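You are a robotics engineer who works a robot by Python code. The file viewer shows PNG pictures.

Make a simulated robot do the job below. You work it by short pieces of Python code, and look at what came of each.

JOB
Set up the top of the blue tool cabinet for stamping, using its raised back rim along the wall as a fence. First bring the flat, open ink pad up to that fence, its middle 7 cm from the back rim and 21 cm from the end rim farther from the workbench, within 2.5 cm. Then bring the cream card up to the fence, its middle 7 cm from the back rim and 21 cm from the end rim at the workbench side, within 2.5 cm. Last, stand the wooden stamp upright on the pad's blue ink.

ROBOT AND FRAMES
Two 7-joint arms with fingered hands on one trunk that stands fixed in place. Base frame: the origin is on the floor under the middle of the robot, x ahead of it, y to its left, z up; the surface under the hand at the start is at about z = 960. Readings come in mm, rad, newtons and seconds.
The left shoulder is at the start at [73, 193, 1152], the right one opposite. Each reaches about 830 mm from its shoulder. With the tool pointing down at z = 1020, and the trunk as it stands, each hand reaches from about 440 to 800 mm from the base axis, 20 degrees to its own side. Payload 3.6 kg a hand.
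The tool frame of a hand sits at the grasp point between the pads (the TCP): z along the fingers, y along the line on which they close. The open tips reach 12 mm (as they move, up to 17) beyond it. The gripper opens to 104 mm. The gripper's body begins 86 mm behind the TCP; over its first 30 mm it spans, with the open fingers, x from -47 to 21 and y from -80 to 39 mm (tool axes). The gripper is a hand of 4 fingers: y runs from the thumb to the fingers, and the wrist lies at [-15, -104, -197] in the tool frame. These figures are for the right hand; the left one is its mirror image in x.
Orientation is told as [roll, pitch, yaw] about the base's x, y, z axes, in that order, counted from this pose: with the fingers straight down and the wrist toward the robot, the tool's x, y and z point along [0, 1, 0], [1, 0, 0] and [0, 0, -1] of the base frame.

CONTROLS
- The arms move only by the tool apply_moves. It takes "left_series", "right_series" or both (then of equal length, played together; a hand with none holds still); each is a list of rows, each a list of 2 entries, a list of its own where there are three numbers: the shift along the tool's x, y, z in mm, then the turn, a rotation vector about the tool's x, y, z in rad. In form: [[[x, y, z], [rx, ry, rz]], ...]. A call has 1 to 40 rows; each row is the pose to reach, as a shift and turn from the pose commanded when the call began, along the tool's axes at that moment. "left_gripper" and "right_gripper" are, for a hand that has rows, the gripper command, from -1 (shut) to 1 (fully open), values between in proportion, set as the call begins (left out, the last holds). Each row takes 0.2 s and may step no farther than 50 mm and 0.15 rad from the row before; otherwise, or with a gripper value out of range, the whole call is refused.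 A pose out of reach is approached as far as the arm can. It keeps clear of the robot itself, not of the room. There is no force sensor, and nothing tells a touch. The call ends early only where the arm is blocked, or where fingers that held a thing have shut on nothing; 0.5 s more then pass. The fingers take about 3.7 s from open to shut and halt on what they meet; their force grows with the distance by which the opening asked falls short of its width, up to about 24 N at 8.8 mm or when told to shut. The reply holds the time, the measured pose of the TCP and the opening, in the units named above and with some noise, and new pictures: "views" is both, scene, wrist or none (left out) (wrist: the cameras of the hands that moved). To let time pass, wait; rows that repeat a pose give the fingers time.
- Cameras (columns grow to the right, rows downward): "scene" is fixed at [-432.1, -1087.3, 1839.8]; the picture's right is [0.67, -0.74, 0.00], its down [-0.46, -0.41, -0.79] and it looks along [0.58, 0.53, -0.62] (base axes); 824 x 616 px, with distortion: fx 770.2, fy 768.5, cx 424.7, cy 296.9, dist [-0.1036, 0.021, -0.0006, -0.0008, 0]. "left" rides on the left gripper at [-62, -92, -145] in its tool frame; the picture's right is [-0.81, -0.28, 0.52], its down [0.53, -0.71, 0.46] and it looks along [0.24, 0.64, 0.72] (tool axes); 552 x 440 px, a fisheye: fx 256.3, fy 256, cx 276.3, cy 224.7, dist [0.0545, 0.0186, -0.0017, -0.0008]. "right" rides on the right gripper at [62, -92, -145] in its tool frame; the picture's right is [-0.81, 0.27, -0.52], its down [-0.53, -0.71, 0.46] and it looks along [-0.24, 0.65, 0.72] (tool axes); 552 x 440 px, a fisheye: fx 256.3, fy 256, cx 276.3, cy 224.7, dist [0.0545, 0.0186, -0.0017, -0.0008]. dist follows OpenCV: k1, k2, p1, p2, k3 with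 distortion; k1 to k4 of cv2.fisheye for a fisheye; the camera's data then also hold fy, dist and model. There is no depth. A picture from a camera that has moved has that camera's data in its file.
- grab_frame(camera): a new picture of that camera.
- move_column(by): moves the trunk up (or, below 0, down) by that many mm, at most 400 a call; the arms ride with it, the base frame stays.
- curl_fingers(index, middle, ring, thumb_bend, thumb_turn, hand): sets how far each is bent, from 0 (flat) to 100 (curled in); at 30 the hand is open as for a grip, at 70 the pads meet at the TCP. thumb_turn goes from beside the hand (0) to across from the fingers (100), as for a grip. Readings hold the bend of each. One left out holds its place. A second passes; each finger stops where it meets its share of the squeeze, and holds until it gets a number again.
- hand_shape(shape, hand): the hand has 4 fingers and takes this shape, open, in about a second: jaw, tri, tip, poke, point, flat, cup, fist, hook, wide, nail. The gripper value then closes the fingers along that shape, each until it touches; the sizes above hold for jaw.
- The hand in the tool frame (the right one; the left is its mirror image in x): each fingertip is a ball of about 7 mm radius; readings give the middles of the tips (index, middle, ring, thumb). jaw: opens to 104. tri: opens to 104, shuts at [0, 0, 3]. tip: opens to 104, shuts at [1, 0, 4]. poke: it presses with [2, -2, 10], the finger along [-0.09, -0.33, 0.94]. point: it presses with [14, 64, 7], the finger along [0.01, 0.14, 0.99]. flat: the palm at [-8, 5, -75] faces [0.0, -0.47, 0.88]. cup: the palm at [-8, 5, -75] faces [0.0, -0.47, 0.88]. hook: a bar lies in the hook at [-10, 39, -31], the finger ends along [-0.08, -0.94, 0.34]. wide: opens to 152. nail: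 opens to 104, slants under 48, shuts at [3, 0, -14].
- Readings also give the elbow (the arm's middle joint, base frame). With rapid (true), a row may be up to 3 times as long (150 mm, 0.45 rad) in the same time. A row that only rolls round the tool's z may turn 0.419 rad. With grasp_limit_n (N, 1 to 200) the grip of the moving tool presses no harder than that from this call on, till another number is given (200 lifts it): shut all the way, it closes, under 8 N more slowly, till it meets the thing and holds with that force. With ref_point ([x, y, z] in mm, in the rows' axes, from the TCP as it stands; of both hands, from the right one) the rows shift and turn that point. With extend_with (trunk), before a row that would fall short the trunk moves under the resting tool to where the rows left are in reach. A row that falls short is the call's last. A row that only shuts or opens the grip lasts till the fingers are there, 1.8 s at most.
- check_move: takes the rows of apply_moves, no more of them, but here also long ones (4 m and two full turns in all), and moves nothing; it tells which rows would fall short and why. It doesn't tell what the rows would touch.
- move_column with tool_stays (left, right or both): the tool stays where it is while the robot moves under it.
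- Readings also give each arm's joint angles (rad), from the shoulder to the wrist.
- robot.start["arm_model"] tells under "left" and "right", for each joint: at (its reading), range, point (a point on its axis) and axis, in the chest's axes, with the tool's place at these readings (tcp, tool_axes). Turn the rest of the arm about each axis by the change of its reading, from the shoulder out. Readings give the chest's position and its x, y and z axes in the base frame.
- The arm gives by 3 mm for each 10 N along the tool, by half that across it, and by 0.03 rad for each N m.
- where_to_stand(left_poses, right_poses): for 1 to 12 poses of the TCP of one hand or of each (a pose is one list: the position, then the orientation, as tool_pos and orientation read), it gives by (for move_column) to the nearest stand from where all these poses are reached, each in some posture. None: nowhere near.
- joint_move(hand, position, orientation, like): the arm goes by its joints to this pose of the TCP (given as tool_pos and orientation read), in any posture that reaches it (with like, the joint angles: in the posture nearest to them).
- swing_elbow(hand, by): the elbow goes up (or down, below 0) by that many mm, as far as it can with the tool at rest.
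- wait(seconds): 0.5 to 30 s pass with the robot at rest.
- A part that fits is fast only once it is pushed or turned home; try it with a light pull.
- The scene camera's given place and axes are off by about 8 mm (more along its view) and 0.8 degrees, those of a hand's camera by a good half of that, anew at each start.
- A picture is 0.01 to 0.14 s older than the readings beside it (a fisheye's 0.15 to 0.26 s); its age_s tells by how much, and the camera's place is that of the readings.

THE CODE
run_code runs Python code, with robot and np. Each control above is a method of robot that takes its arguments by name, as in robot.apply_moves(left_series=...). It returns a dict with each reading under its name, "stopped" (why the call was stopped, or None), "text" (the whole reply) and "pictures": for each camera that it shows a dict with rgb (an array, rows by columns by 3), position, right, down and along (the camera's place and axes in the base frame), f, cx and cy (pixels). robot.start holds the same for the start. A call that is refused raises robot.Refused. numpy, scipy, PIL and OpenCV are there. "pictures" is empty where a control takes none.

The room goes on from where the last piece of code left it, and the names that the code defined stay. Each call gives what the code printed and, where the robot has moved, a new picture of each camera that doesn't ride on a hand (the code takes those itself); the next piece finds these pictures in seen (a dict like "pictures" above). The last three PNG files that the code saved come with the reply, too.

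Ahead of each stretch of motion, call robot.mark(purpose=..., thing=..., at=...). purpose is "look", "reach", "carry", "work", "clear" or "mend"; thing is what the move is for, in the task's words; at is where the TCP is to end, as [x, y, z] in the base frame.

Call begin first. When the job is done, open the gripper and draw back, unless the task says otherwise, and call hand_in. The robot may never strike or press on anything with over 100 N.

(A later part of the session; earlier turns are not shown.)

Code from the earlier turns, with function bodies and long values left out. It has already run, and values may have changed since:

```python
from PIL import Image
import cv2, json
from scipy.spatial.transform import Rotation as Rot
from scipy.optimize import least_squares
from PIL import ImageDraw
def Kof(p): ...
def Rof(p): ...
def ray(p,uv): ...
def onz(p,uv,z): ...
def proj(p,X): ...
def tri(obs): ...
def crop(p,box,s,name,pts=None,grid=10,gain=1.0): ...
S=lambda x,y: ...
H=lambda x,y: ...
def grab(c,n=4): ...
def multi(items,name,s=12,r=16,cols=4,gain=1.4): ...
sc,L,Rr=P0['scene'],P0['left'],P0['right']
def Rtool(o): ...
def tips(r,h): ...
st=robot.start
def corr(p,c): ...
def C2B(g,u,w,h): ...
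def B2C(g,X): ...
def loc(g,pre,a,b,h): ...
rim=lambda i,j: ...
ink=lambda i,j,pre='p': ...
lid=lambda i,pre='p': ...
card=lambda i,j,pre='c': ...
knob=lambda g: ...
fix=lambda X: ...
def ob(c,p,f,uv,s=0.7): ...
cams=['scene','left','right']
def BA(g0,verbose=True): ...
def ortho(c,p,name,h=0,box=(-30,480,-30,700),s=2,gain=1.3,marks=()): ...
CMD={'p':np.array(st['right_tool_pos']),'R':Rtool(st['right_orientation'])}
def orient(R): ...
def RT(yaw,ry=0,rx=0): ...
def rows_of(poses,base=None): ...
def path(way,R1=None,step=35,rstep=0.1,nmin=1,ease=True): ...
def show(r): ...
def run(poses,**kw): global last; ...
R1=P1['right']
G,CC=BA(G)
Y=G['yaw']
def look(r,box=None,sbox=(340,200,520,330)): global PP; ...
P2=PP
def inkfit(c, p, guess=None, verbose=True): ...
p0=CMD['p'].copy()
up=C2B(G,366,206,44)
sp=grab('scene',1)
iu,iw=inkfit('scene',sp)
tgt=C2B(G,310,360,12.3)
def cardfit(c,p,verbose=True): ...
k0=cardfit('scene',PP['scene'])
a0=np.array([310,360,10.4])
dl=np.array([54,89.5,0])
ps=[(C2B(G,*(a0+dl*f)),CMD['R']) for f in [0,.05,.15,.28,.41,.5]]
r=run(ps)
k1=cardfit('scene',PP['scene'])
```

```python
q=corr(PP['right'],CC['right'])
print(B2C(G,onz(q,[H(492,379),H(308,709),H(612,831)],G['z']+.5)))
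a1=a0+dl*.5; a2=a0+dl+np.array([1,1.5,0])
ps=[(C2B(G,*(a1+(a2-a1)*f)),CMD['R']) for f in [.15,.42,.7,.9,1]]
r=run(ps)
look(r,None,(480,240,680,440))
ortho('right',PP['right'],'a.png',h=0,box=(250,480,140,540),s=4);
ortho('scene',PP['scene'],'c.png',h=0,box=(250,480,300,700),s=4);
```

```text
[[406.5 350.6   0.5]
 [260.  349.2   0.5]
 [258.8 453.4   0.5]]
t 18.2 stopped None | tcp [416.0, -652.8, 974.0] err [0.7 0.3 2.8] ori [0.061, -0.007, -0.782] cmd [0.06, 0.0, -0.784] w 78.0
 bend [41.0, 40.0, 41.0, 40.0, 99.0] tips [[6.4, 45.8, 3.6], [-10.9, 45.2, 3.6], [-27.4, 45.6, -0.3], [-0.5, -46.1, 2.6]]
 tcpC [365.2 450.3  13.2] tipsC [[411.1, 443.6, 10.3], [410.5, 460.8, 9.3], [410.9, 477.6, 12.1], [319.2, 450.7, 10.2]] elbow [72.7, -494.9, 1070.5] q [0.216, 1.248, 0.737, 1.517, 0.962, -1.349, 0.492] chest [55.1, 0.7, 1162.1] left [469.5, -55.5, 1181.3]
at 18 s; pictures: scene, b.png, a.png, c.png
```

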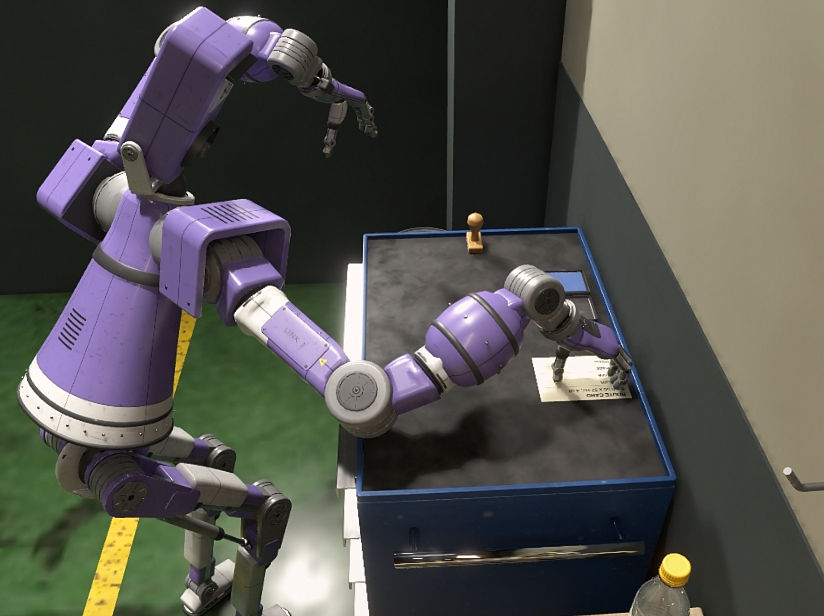

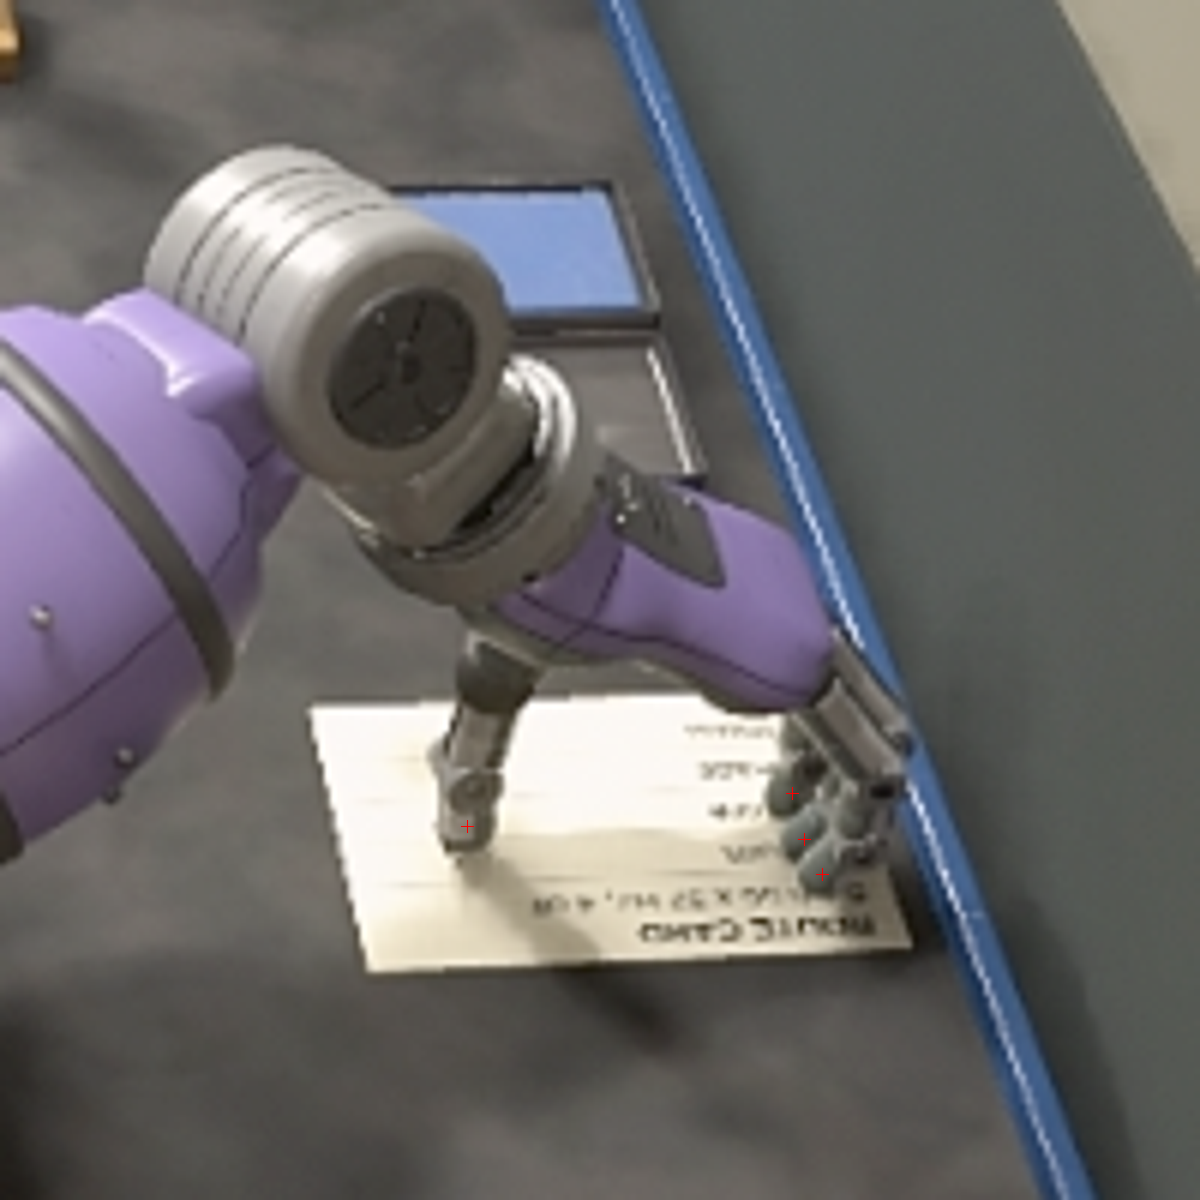

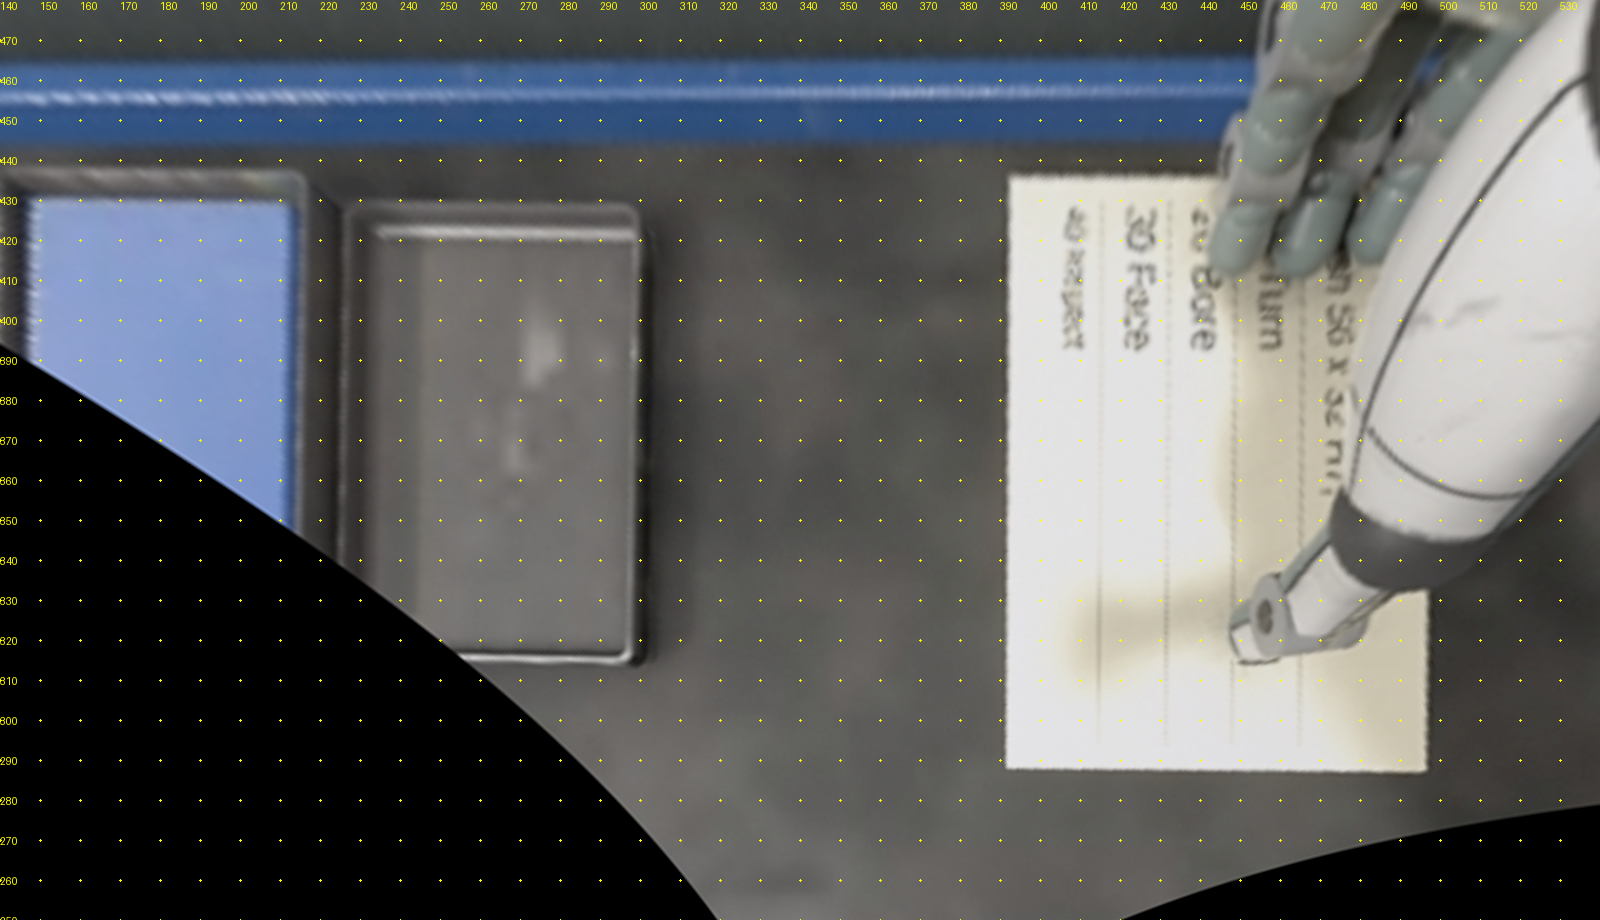

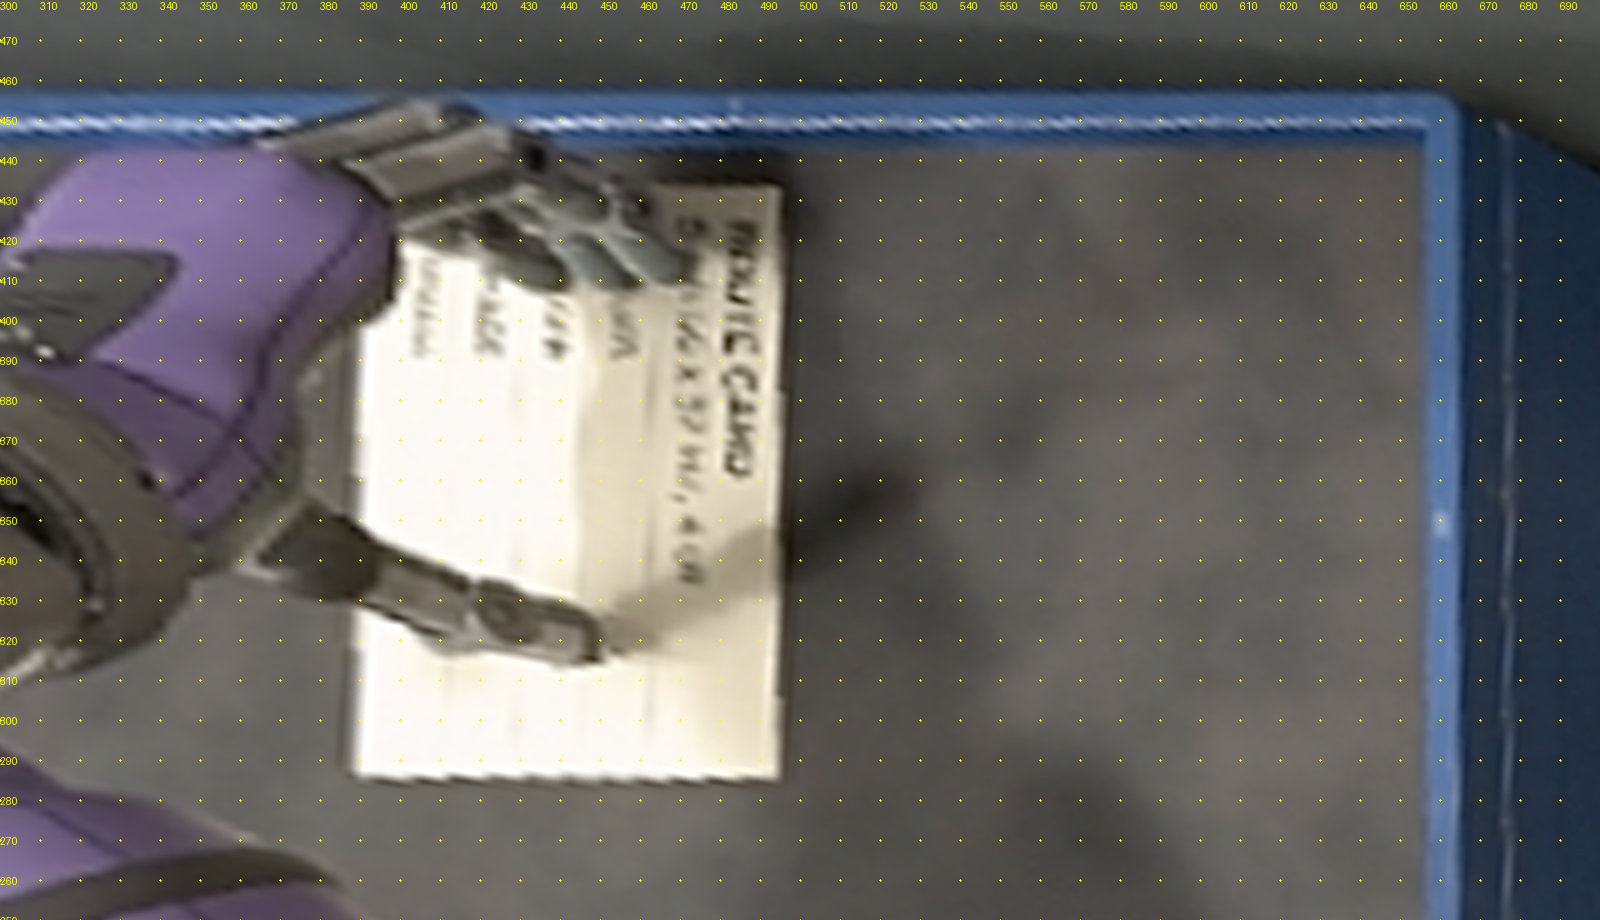

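```python
a3=a2+np.array([0,0,-1.5]); d3=np.array([8,11,0])
robot.mark(purpose='carry',thing='cream card',at=list(map(float,C2B(G,*(a3+d3)))))
ps=[(C2B(G,*(a3+d3*f)),CMD['R']) for f in [0.05,.4,.8,1]]
r=run(ps)
look(r,None,(480,240,680,440))
ortho('right',PP['right'],'a.png',h=0,box=(250,480,140,540),s=4);
ortho('scene',PP['scene'],'c.png',h=0,box=(250,480,300,700),s=4);
multi([(R1,(250,135),None),(P2['right'],proj(corr(P2['right'],CC['right']),C2B(G,222,42,35))[0],None),(sc,(474,232),None)],'b.png',s=6,r=45,gain=1.2)
```

```text
t 19.3 stopped None | tcp [415.4, -664.8, 972.1] err [2.2 1.8 2.4] ori [0.059, -0.008, -0.783] cmd [0.06, 0.0, -0.784] w 77.5
 bend [41.0, 41.0, 41.0, 40.0, 99.0] tips [[6.4, 45.8, 3.6], [-10.9, 45.2, 3.6], [-27.4, 45.6, -0.3], [-0.5, -46.1, 2.6]]
 tcpC [373.3 459.2  11.3] tipsC [[419.1, 452.6, 8.4], [418.5, 469.8, 7.4], [418.9, 486.5, 10.3], [327.2, 459.6, 8.3]] elbow [75.1, -495.7, 1074.0] q [0.227, 1.262, 0.724, 1.461, 0.976, -1.325, 0.454] chest [55.1, 0.8, 1162.1] left [469.4, -55.5, 1181.3]
at 19 s; pictures: scene, a.png, c.png, b.png
```

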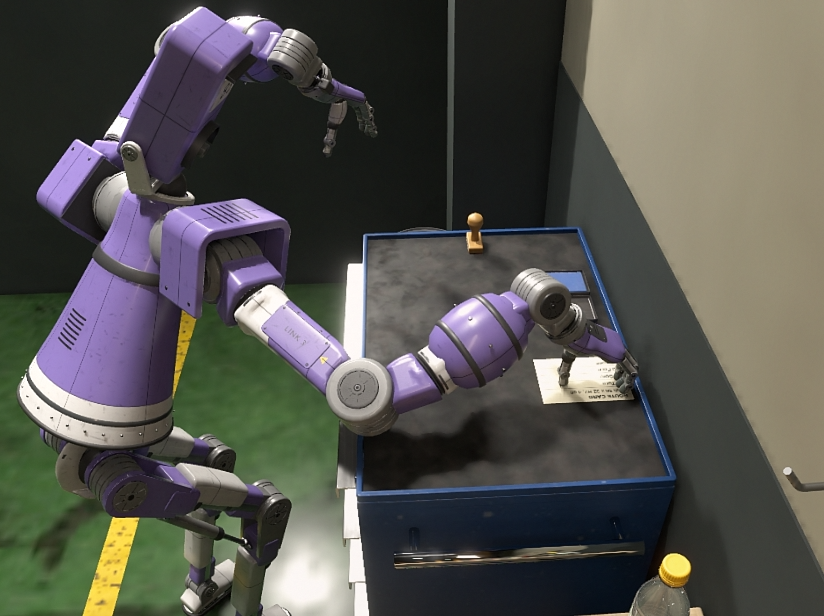

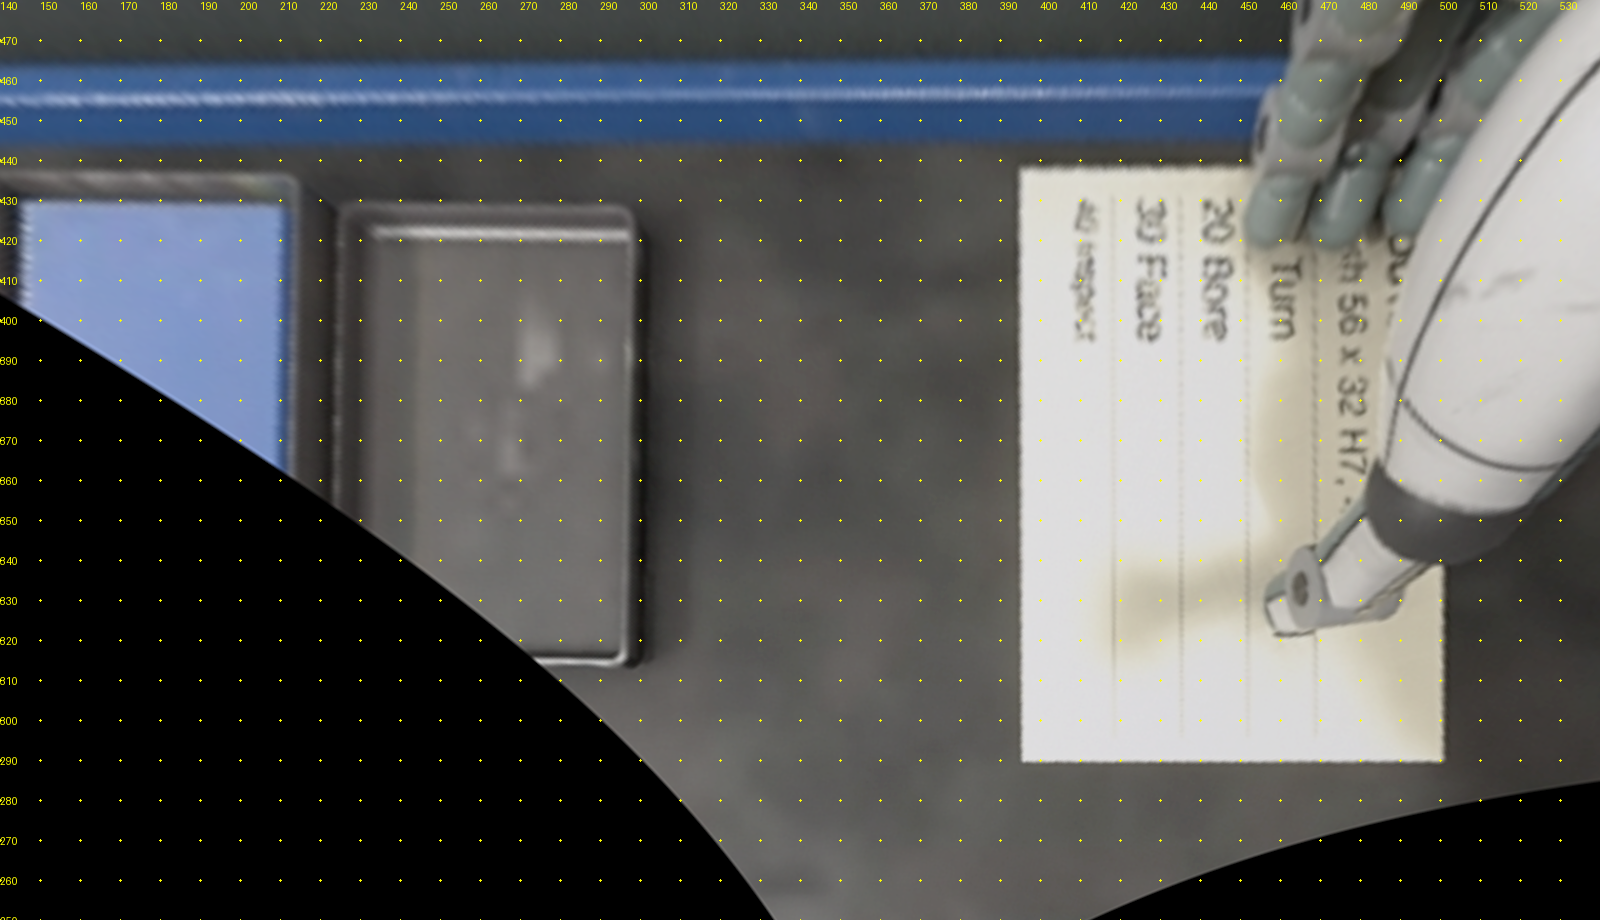

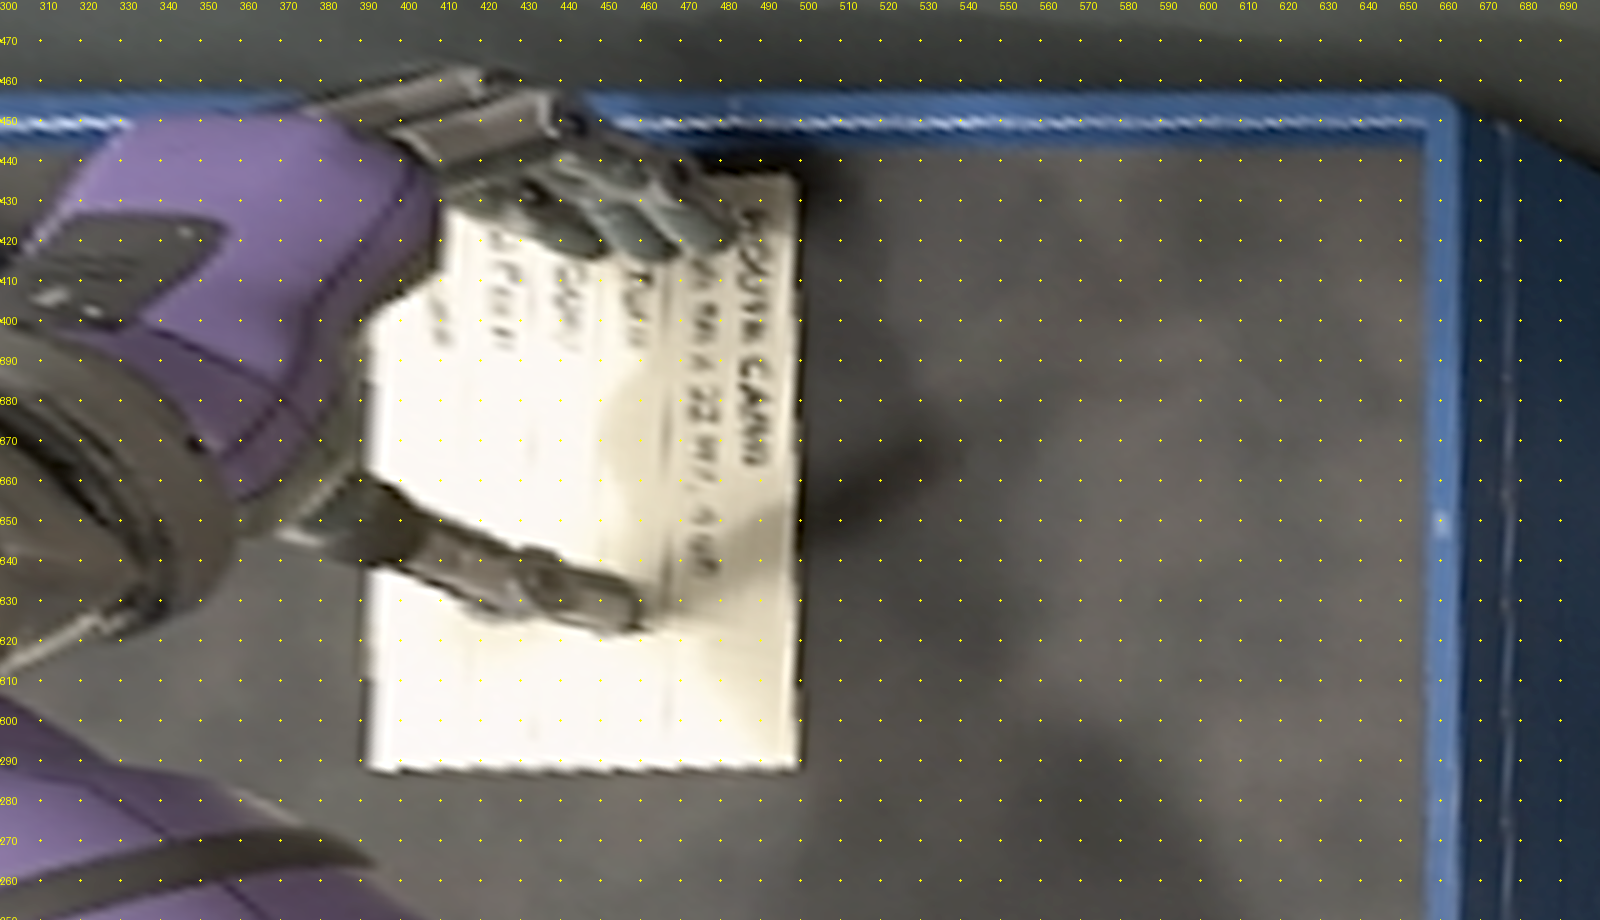

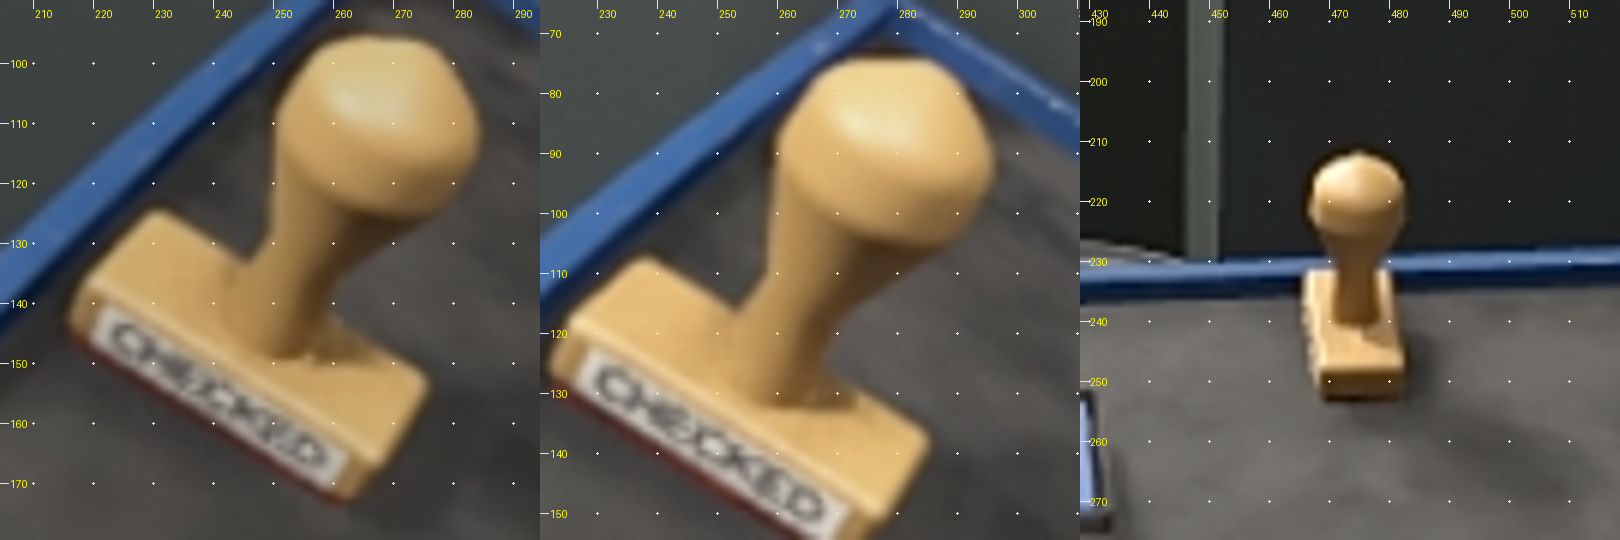

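```python
qL=corr(L,CC['left'])
X=onz(qL,[H(705,565),H(728,486),H(597,528)],0); print('pillar',X,B2C(G,X))
# stamp side views on the vertical plane through its axis
def side(c,p,u,w,h0=0,s=8,half=45,Ht=100):
    q=corr(p,CC[c]); A=C2B(G,u,w,h0); d=A-q['position']; d[2]=0; d/=np.linalg.norm(d); e=np.array([d[1],-d[0],0])
    xx,zz=np.meshgrid(np.arange(-half,half,1/s),np.arange(Ht,-15,-1/s))
    X=A+xx[...,None]*e+zz[...,None]*np.array([0,0,1.])
    uv=proj(q,X.reshape(-1,3)).reshape(*xx.shape,2).astype(np.float32)
    im=Image.fromarray(cv2.remap(p['rgb'],uv[...,0],uv[...,1],cv2.INTER_CUBIC)); dr=ImageDraw.Draw(im)
    for z in range(-10,Ht,10):
        dr.text((0,(Ht-z)*s-5),str(z+h0),fill='cyan')
        for x in range(-40,41,10): dr.ellipse([(x+half)*s-1,(Ht-z)*s-1,(x+half)*s+1,(Ht-z)*s+1],fill='red' if x==0 else 'cyan')
    return im
def hcat(ims,name):
    o=Image.new('RGB',(sum(i.width for i in ims),max(i.height for i in ims))); x=0
    for i in ims: o.paste(i,(x,0)); x+=i.width
    o.save(name)
hcat([side('right',P2['right'],G['ku'],G['kw'],s=6),side('scene',sc,G['ku'],G['kw'],s=6),side('left',L,G['ku'],G['kw'],s=6)],'a.png')
am=st['arm_model']['right']; chp=np.array(r['chest position']); chR=np.array(r['chest axes']).T
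def fk(qq):
    Rm=np.eye(3); t=np.zeros(3); pts=[]
    for i in range(7):
        a=np.array(am['axis'][i]); pt=np.array(am['point'][i]); pts.append(chp+chR@(Rm@pt+t))
        Ri=Rot.from_rotvec(a/np.linalg.norm(a)*(qq[i]-am['at'][i])).as_matrix()
        t=Rm@(pt-Ri@pt)+t; Rm=Rm@Ri
    return chp+chR@(Rm@np.array(am['tcp'])+t),chR@Rm@np.array(am['tool_axes']).T,pts
print(fk(r['right_joint angles'])[0],fk(r['right_joint angles'])[2][3])
def ik(p,R,q2,q0):
    f=lambda x:np.r_[fk(x)[0]-p,200*Rot.from_matrix(R.T@fk(x)[1]).as_rotvec(),20*(x[1]-q2)]
    s=least_squares(f,q0); return s.x,s.cost
yg=0.2; yp=yg-np.pi/2
for nm,p,R in [('grasp',C2B(G,222,42,66),RT(yg)),('place',C2B(G,367,193,79),RT(yp))]:
    for q2 in [0.9,1.25,1.6,2.0]:
        x,cst=ik(p,R,q2,np.array(r['right_joint angles'])); print(nm,np.round(x,2).tolist(),round(cst,2),fk(x)[2][3],B2C(G,fk(x)[2][3]))
print(robot.check_move(right_series=rows_of([(C2B(G,370,460,50),RT(Y)),(C2B(G,222,42,120),RT(yg)),(C2B(G,222,42,66),RT(yg)),(C2B(G,222,42,105),RT(yg)),(C2B(G,367,193,105),RT(yp)),(C2B(G,367,193,79),RT(yp))]))['text'])
```

```text
pillar [[ 886.3   26.1    0. ]
 [1056.6 -138.2    0. ]
 [1164.8  267.1    0. ]] [[ 218.9 -362.5 -960.8]
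 [ 455.5 -366.5 -960.8]
 [ 246.  -729.8 -960.8]]
[ 414.5 -665.2  972.1] [  72.  -494.9 1073. ]
grasp [1.71, 0.9, -0.8, 1.65, 1.11, -1.45, 0.37] 0.0 [ 276.1 -423.2 1095.8] [104.1 386.5 135. ]
grasp [2.25, 1.03, -1.57, 1.66, 1.38, -1.12, 0.48] 9.91 [ 256.1 -443.9 1183. ] [104.5 415.3 222.2]
grasp [-0.89, 2.11, 1.57, 1.66, 1.38, -1.12, 0.48] 52.69 [ 255.4 -444.4 1182.9] [104.4 416.1 222.1]
grasp [-0.89, 2.11, 1.57, 1.65, 1.38, -1.12, 0.48] 2.64 [ 256.3 -443.8 1183.1] [104.6 415.  222.3]
place [2.08, 0.9, -1.26, 1.19, 0.78, -1.84, 1.45] 0.0 [ 288.3 -419.  1159.9] [109.7 374.9 199.1]
place [2.25, 0.92, -1.57, 1.2, 0.96, -1.75, 1.53] 21.84 [ 281.3 -422.7 1188.6] [107.4 382.4 227.8]
place [2.25, 0.93, -1.57, 1.2, 0.96, -1.74, 1.54] 92.0 [ 280.3 -423.6 1188.4] [107.3 383.8 227.6]
place [-0.89, 2.22, 1.57, 1.19, 0.96, -1.75, 1.53] 9.95 [ 281.6 -422.4 1188.6] [107.4 382.  227.8]
every row is in reach
right fingertips at the last pose, as now bent (base frame): [[614.0, -514.0, 1036.0], [597.0, -517.0, 1036.0], [582.0, -522.0, 1040.0], [590.0, -426.0, 1037.0]]
at 19 s; pictures: scene, a.png
```

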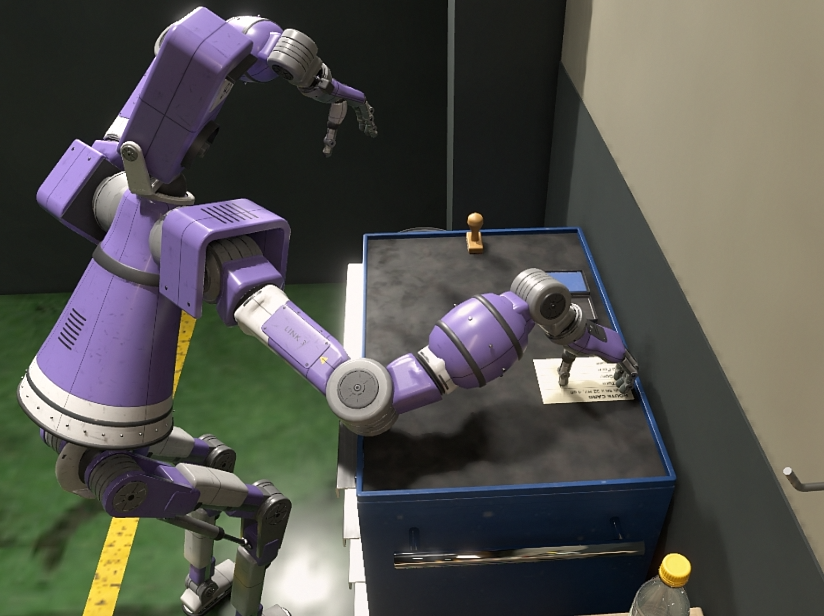

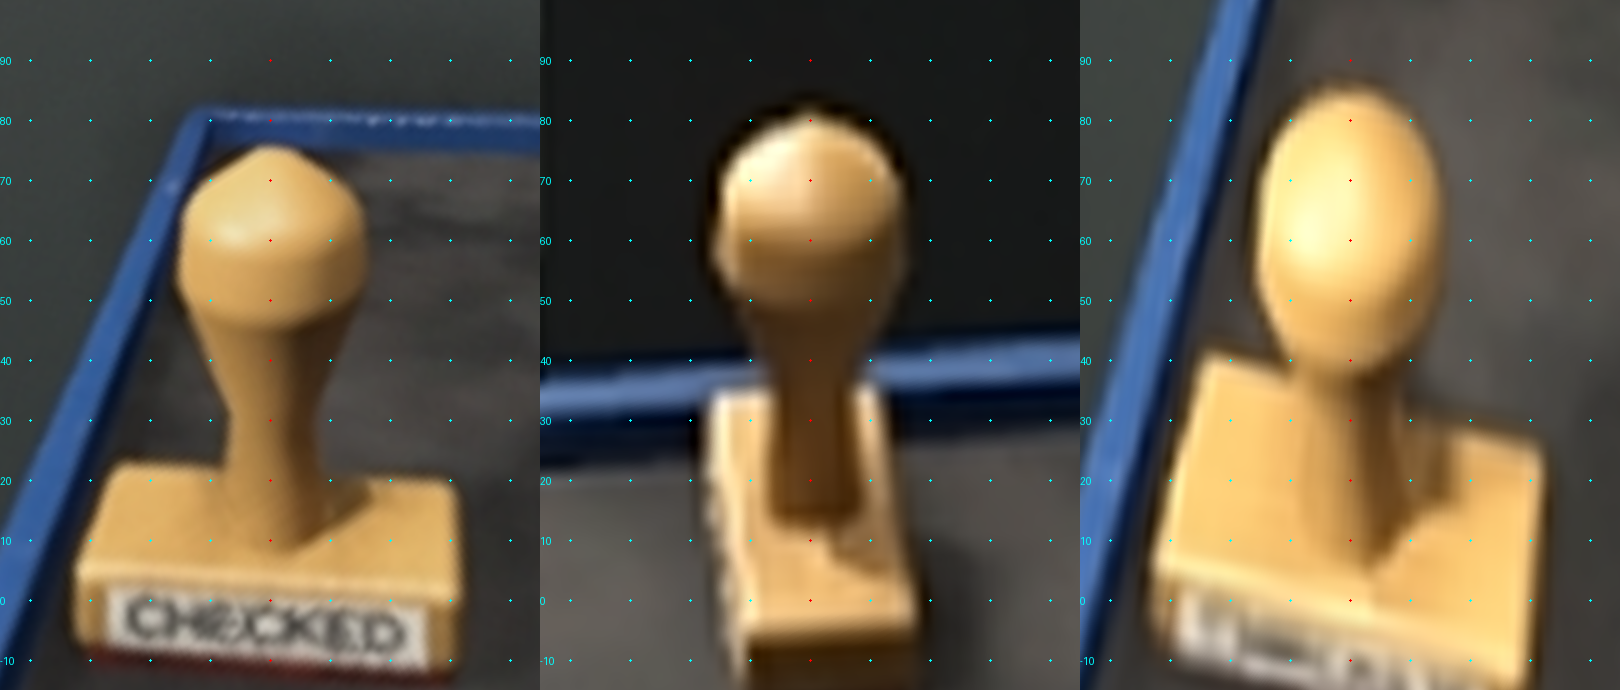

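```python
a4=a3+d3; d4=np.array([5.5,6,0])
robot.mark(purpose='carry',thing='cream card',at=list(map(float,C2B(G,*(a4+d4)))))
r=run([(C2B(G,*(a4+d4*f)),CMD['R']) for f in [.5,1]])
a5=a4+d4
robot.mark(purpose='clear',thing='cream card',at=list(map(float,C2B(G,*(a5+[-4,-2,30])))))
r=run([(C2B(G,*(a5+d)),CMD['R']) for d in [[0,0,6],[-1,0,17],[-4,-2,30]]])
P5={c:grab(c,2) for c in cams}
ortho('right',P5['right'],'a.png',h=0,box=(250,480,140,540),s=4);
ortho('scene',P5['scene'],'c.png',h=0,box=(250,480,300,700),s=4);
```

```text
t 20.2 stopped None | tcp [414.6, -673.1, 972.1] err [1.7 1.6 2.4] ori [0.06, -0.011, -0.781] cmd [0.06, 0.0, -0.784] w 77.6
 bend [41.0, 41.0, 41.0, 40.0, 99.0] tips [[6.4, 45.8, 3.6], [-10.9, 45.2, 3.6], [-27.4, 45.6, -0.3], [-0.5, -46.1, 2.6]]
 tcpC [378.6 465.6  11.3] tipsC [[424.4, 458.9, 8.6], [423.9, 476.2, 7.5], [424.3, 492.9, 10.5], [332.5, 466.1, 8.2]] elbow [74.5, -497.6, 1075.3] q [0.236, 1.274, 0.716, 1.421, 0.99, -1.307, 0.429] chest [55.1, 0.8, 1162.1] left [469.4, -55.4, 1181.3]
t 21.3 stopped None | tcp [412.3, -670.4, 1000.1] err [0.8 0.1 0.4] ori [0.06, 0.002, -0.786] cmd [0.06, 0.0, -0.784] w 77.6
 bend [41.0, 41.0, 41.0, 40.0, 99.0] tips [[6.4, 45.8, 3.6], [-10.9, 45.2, 3.6], [-27.4, 45.6, -0.3], [-0.5, -46.1, 2.6]]
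 tcpC [375.1 465.4  39.3] tipsC [[420.9, 458.8, 36.0], [420.2, 476.1, 35.0], [420.6, 492.8, 37.9], [328.9, 465.6, 36.8]] elbow [79.8, -498.0, 1089.0] q [0.251, 1.306, 0.754, 1.429, 1.005, -1.381, 0.429] chest [57.7, 0.4, 1162.9] left [470.2, -55.7, 1179.9]
at 21 s; pictures: scene, a.png, c.png
```

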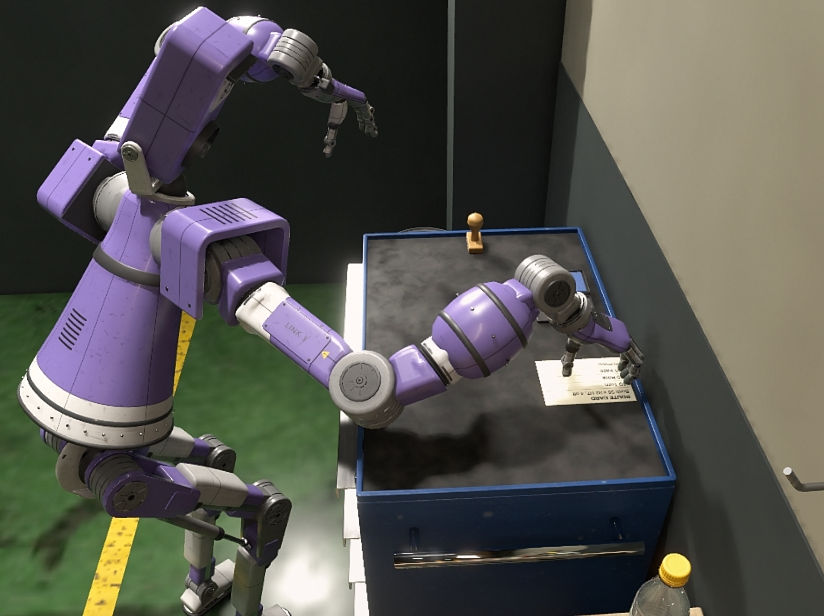

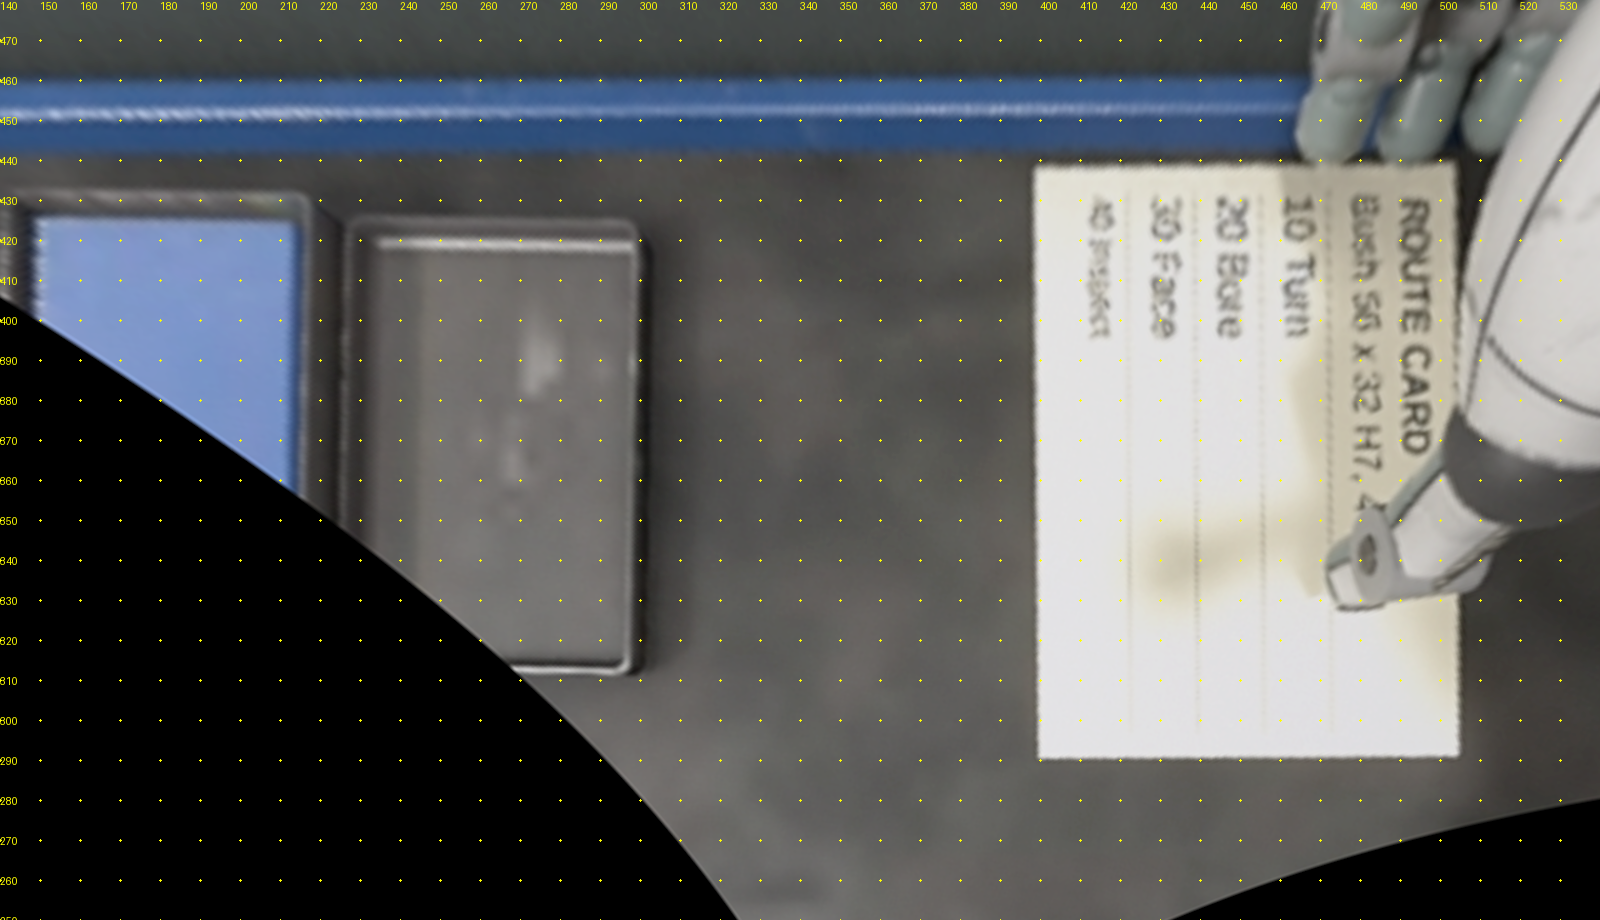

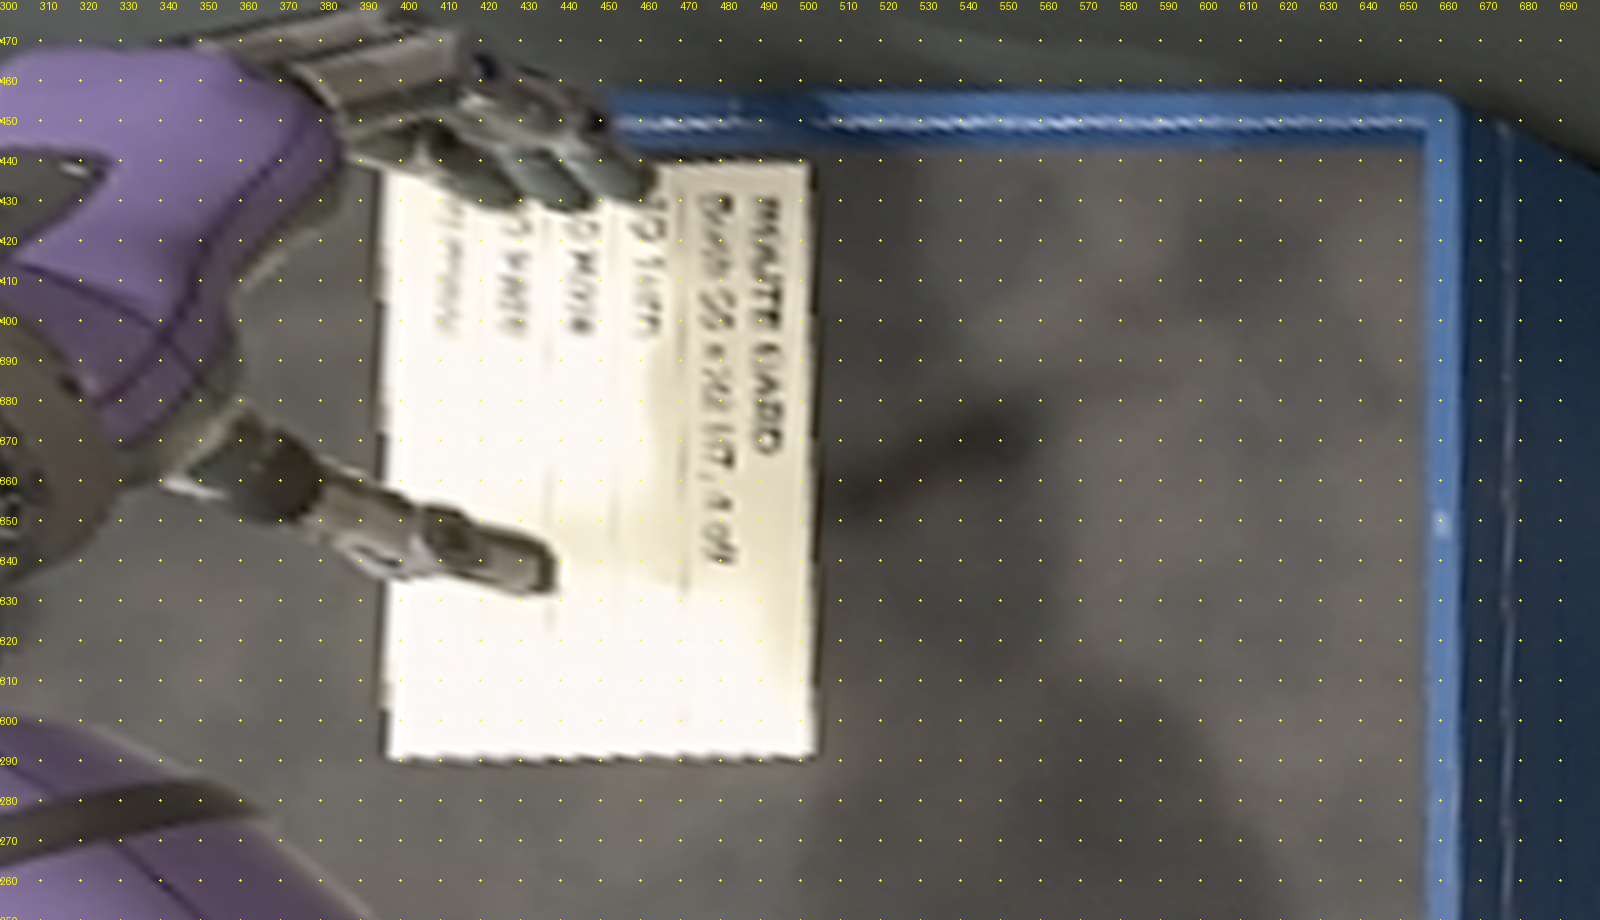

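```python
yg=0.42; Rs=RT(yg)
K=C2B(G,G['ku']+0.3,G['kw']+0.3,63.5)
gp=K+Rs@np.array([2.3,0,0])
ps=path([C2B(G,345,390,110),gp+[0,0,110]+(C2B(G,10,30,0)-C2B(G,0,0,0)),gp+[0,0,65],gp],Rs,step=44,rstep=0.13)
tp=np.array([[6.4,39,3.6],[-11,39,3.6],[-27.4,39,0],[0,-39,3]])
pp=[(CMD['p'],CMD['R'])]+ps; dmin=[]
for (pa,Ra),(pb,Rb) in zip(pp[:-1],pp[1:]):
    dd=[]
    for f in np.linspace(0,1,8):
        Tt=B2C(G,(1-f)*(pa+tp@Ra.T)+f*(pb+tp@Rb.T))
        ax=np.c_[np.full(4,G['ku']),np.full(4,G['kw']),np.clip(Tt[:,2],0,62)]
        dd.append(np.linalg.norm(Tt-ax,axis=1).min()-16-9)
    dmin.append(min(dd))
print(len(ps),np.array(dmin)); print(B2C(G,[p for p,_ in ps]))
ck=robot.check_move(right_series=rows_of(ps))['text']; print(ck)
if min(dmin)>8 and ck.startswith('every'):
    robot.mark(purpose='reach',thing='wooden stamp',at=list(map(float,gp)))
    r=run(ps,right_gripper=-0.17)
    look(r,(170,190,400,400),(400,160,560,290))
    crop(PP['left'],(370,90,552,260),6,'c.png',pts=proj(corr(PP['left'],CC['left']),tips(r,'right')),grid=0)
```

```text
16 [403.8 388.1 366.4 340.1 306.3 266.4 224.7 182.6 141.7 103.9  71.2  46.5
  31.   21.4  15.7  14.2]
[[370.7 456.   47.1]
 [364.4 439.4  57.8]
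 [355.9 416.7  69.6]
 [345.6 388.7  81.6]
 [333.8 356.3  93.2]
 [320.8 320.7 104. ]
 [307.  282.8 113.6]
 [292.7 243.5 121.7]
 [278.4 203.8 127.7]
 [264.4 164.9 131.2]
 [251.1 127.8 131.3]
 [239.   93.9 126.9]
 [228.9  65.6 115.8]
 [222.7  48.   96.8]
 [220.8  42.6  77. ]
 [220.6  41.9  63.5]]
every row is in reach
right fingertips at the last pose, as now bent (base frame): [[641.0, -237.0, 1020.0], [647.0, -252.0, 1020.0], [655.0, -267.0, 1024.0], [560.0, -280.0, 1021.0]]
t 24.9 stopped None | tcp [603.7, -262.2, 1025.2] err [ 1.8 -0.7  0.9] ori [0.001, 0.003, 0.424] cmd [0.0, 0.0, 0.42] w 63.9
 bend [46.0, 46.0, 46.0, 45.0, 99.0] tips [[6.2, 38.1, 3.5], [-10.7, 38.9, 3.8], [-26.6, 39.2, 0.4], [0.0, -38.4, 3.3]]
 tcpC [222.4  41.1  64.4] tipsC [[230.1, 3.3, 60.8], [246.2, 8.6, 60.5], [261.1, 13.9, 63.8], [208.7, 77.1, 61.2]] elbow [250.8, -425.0, 1262.9] q [-0.386, 2.238, 0.805, 1.578, 1.923, -0.737, 0.079] chest [55.5, -0.1, 1160.7] left [470.3, -55.8, 1179.8]
at 25 s; pictures: scene, a.png, b.png, c.png
```

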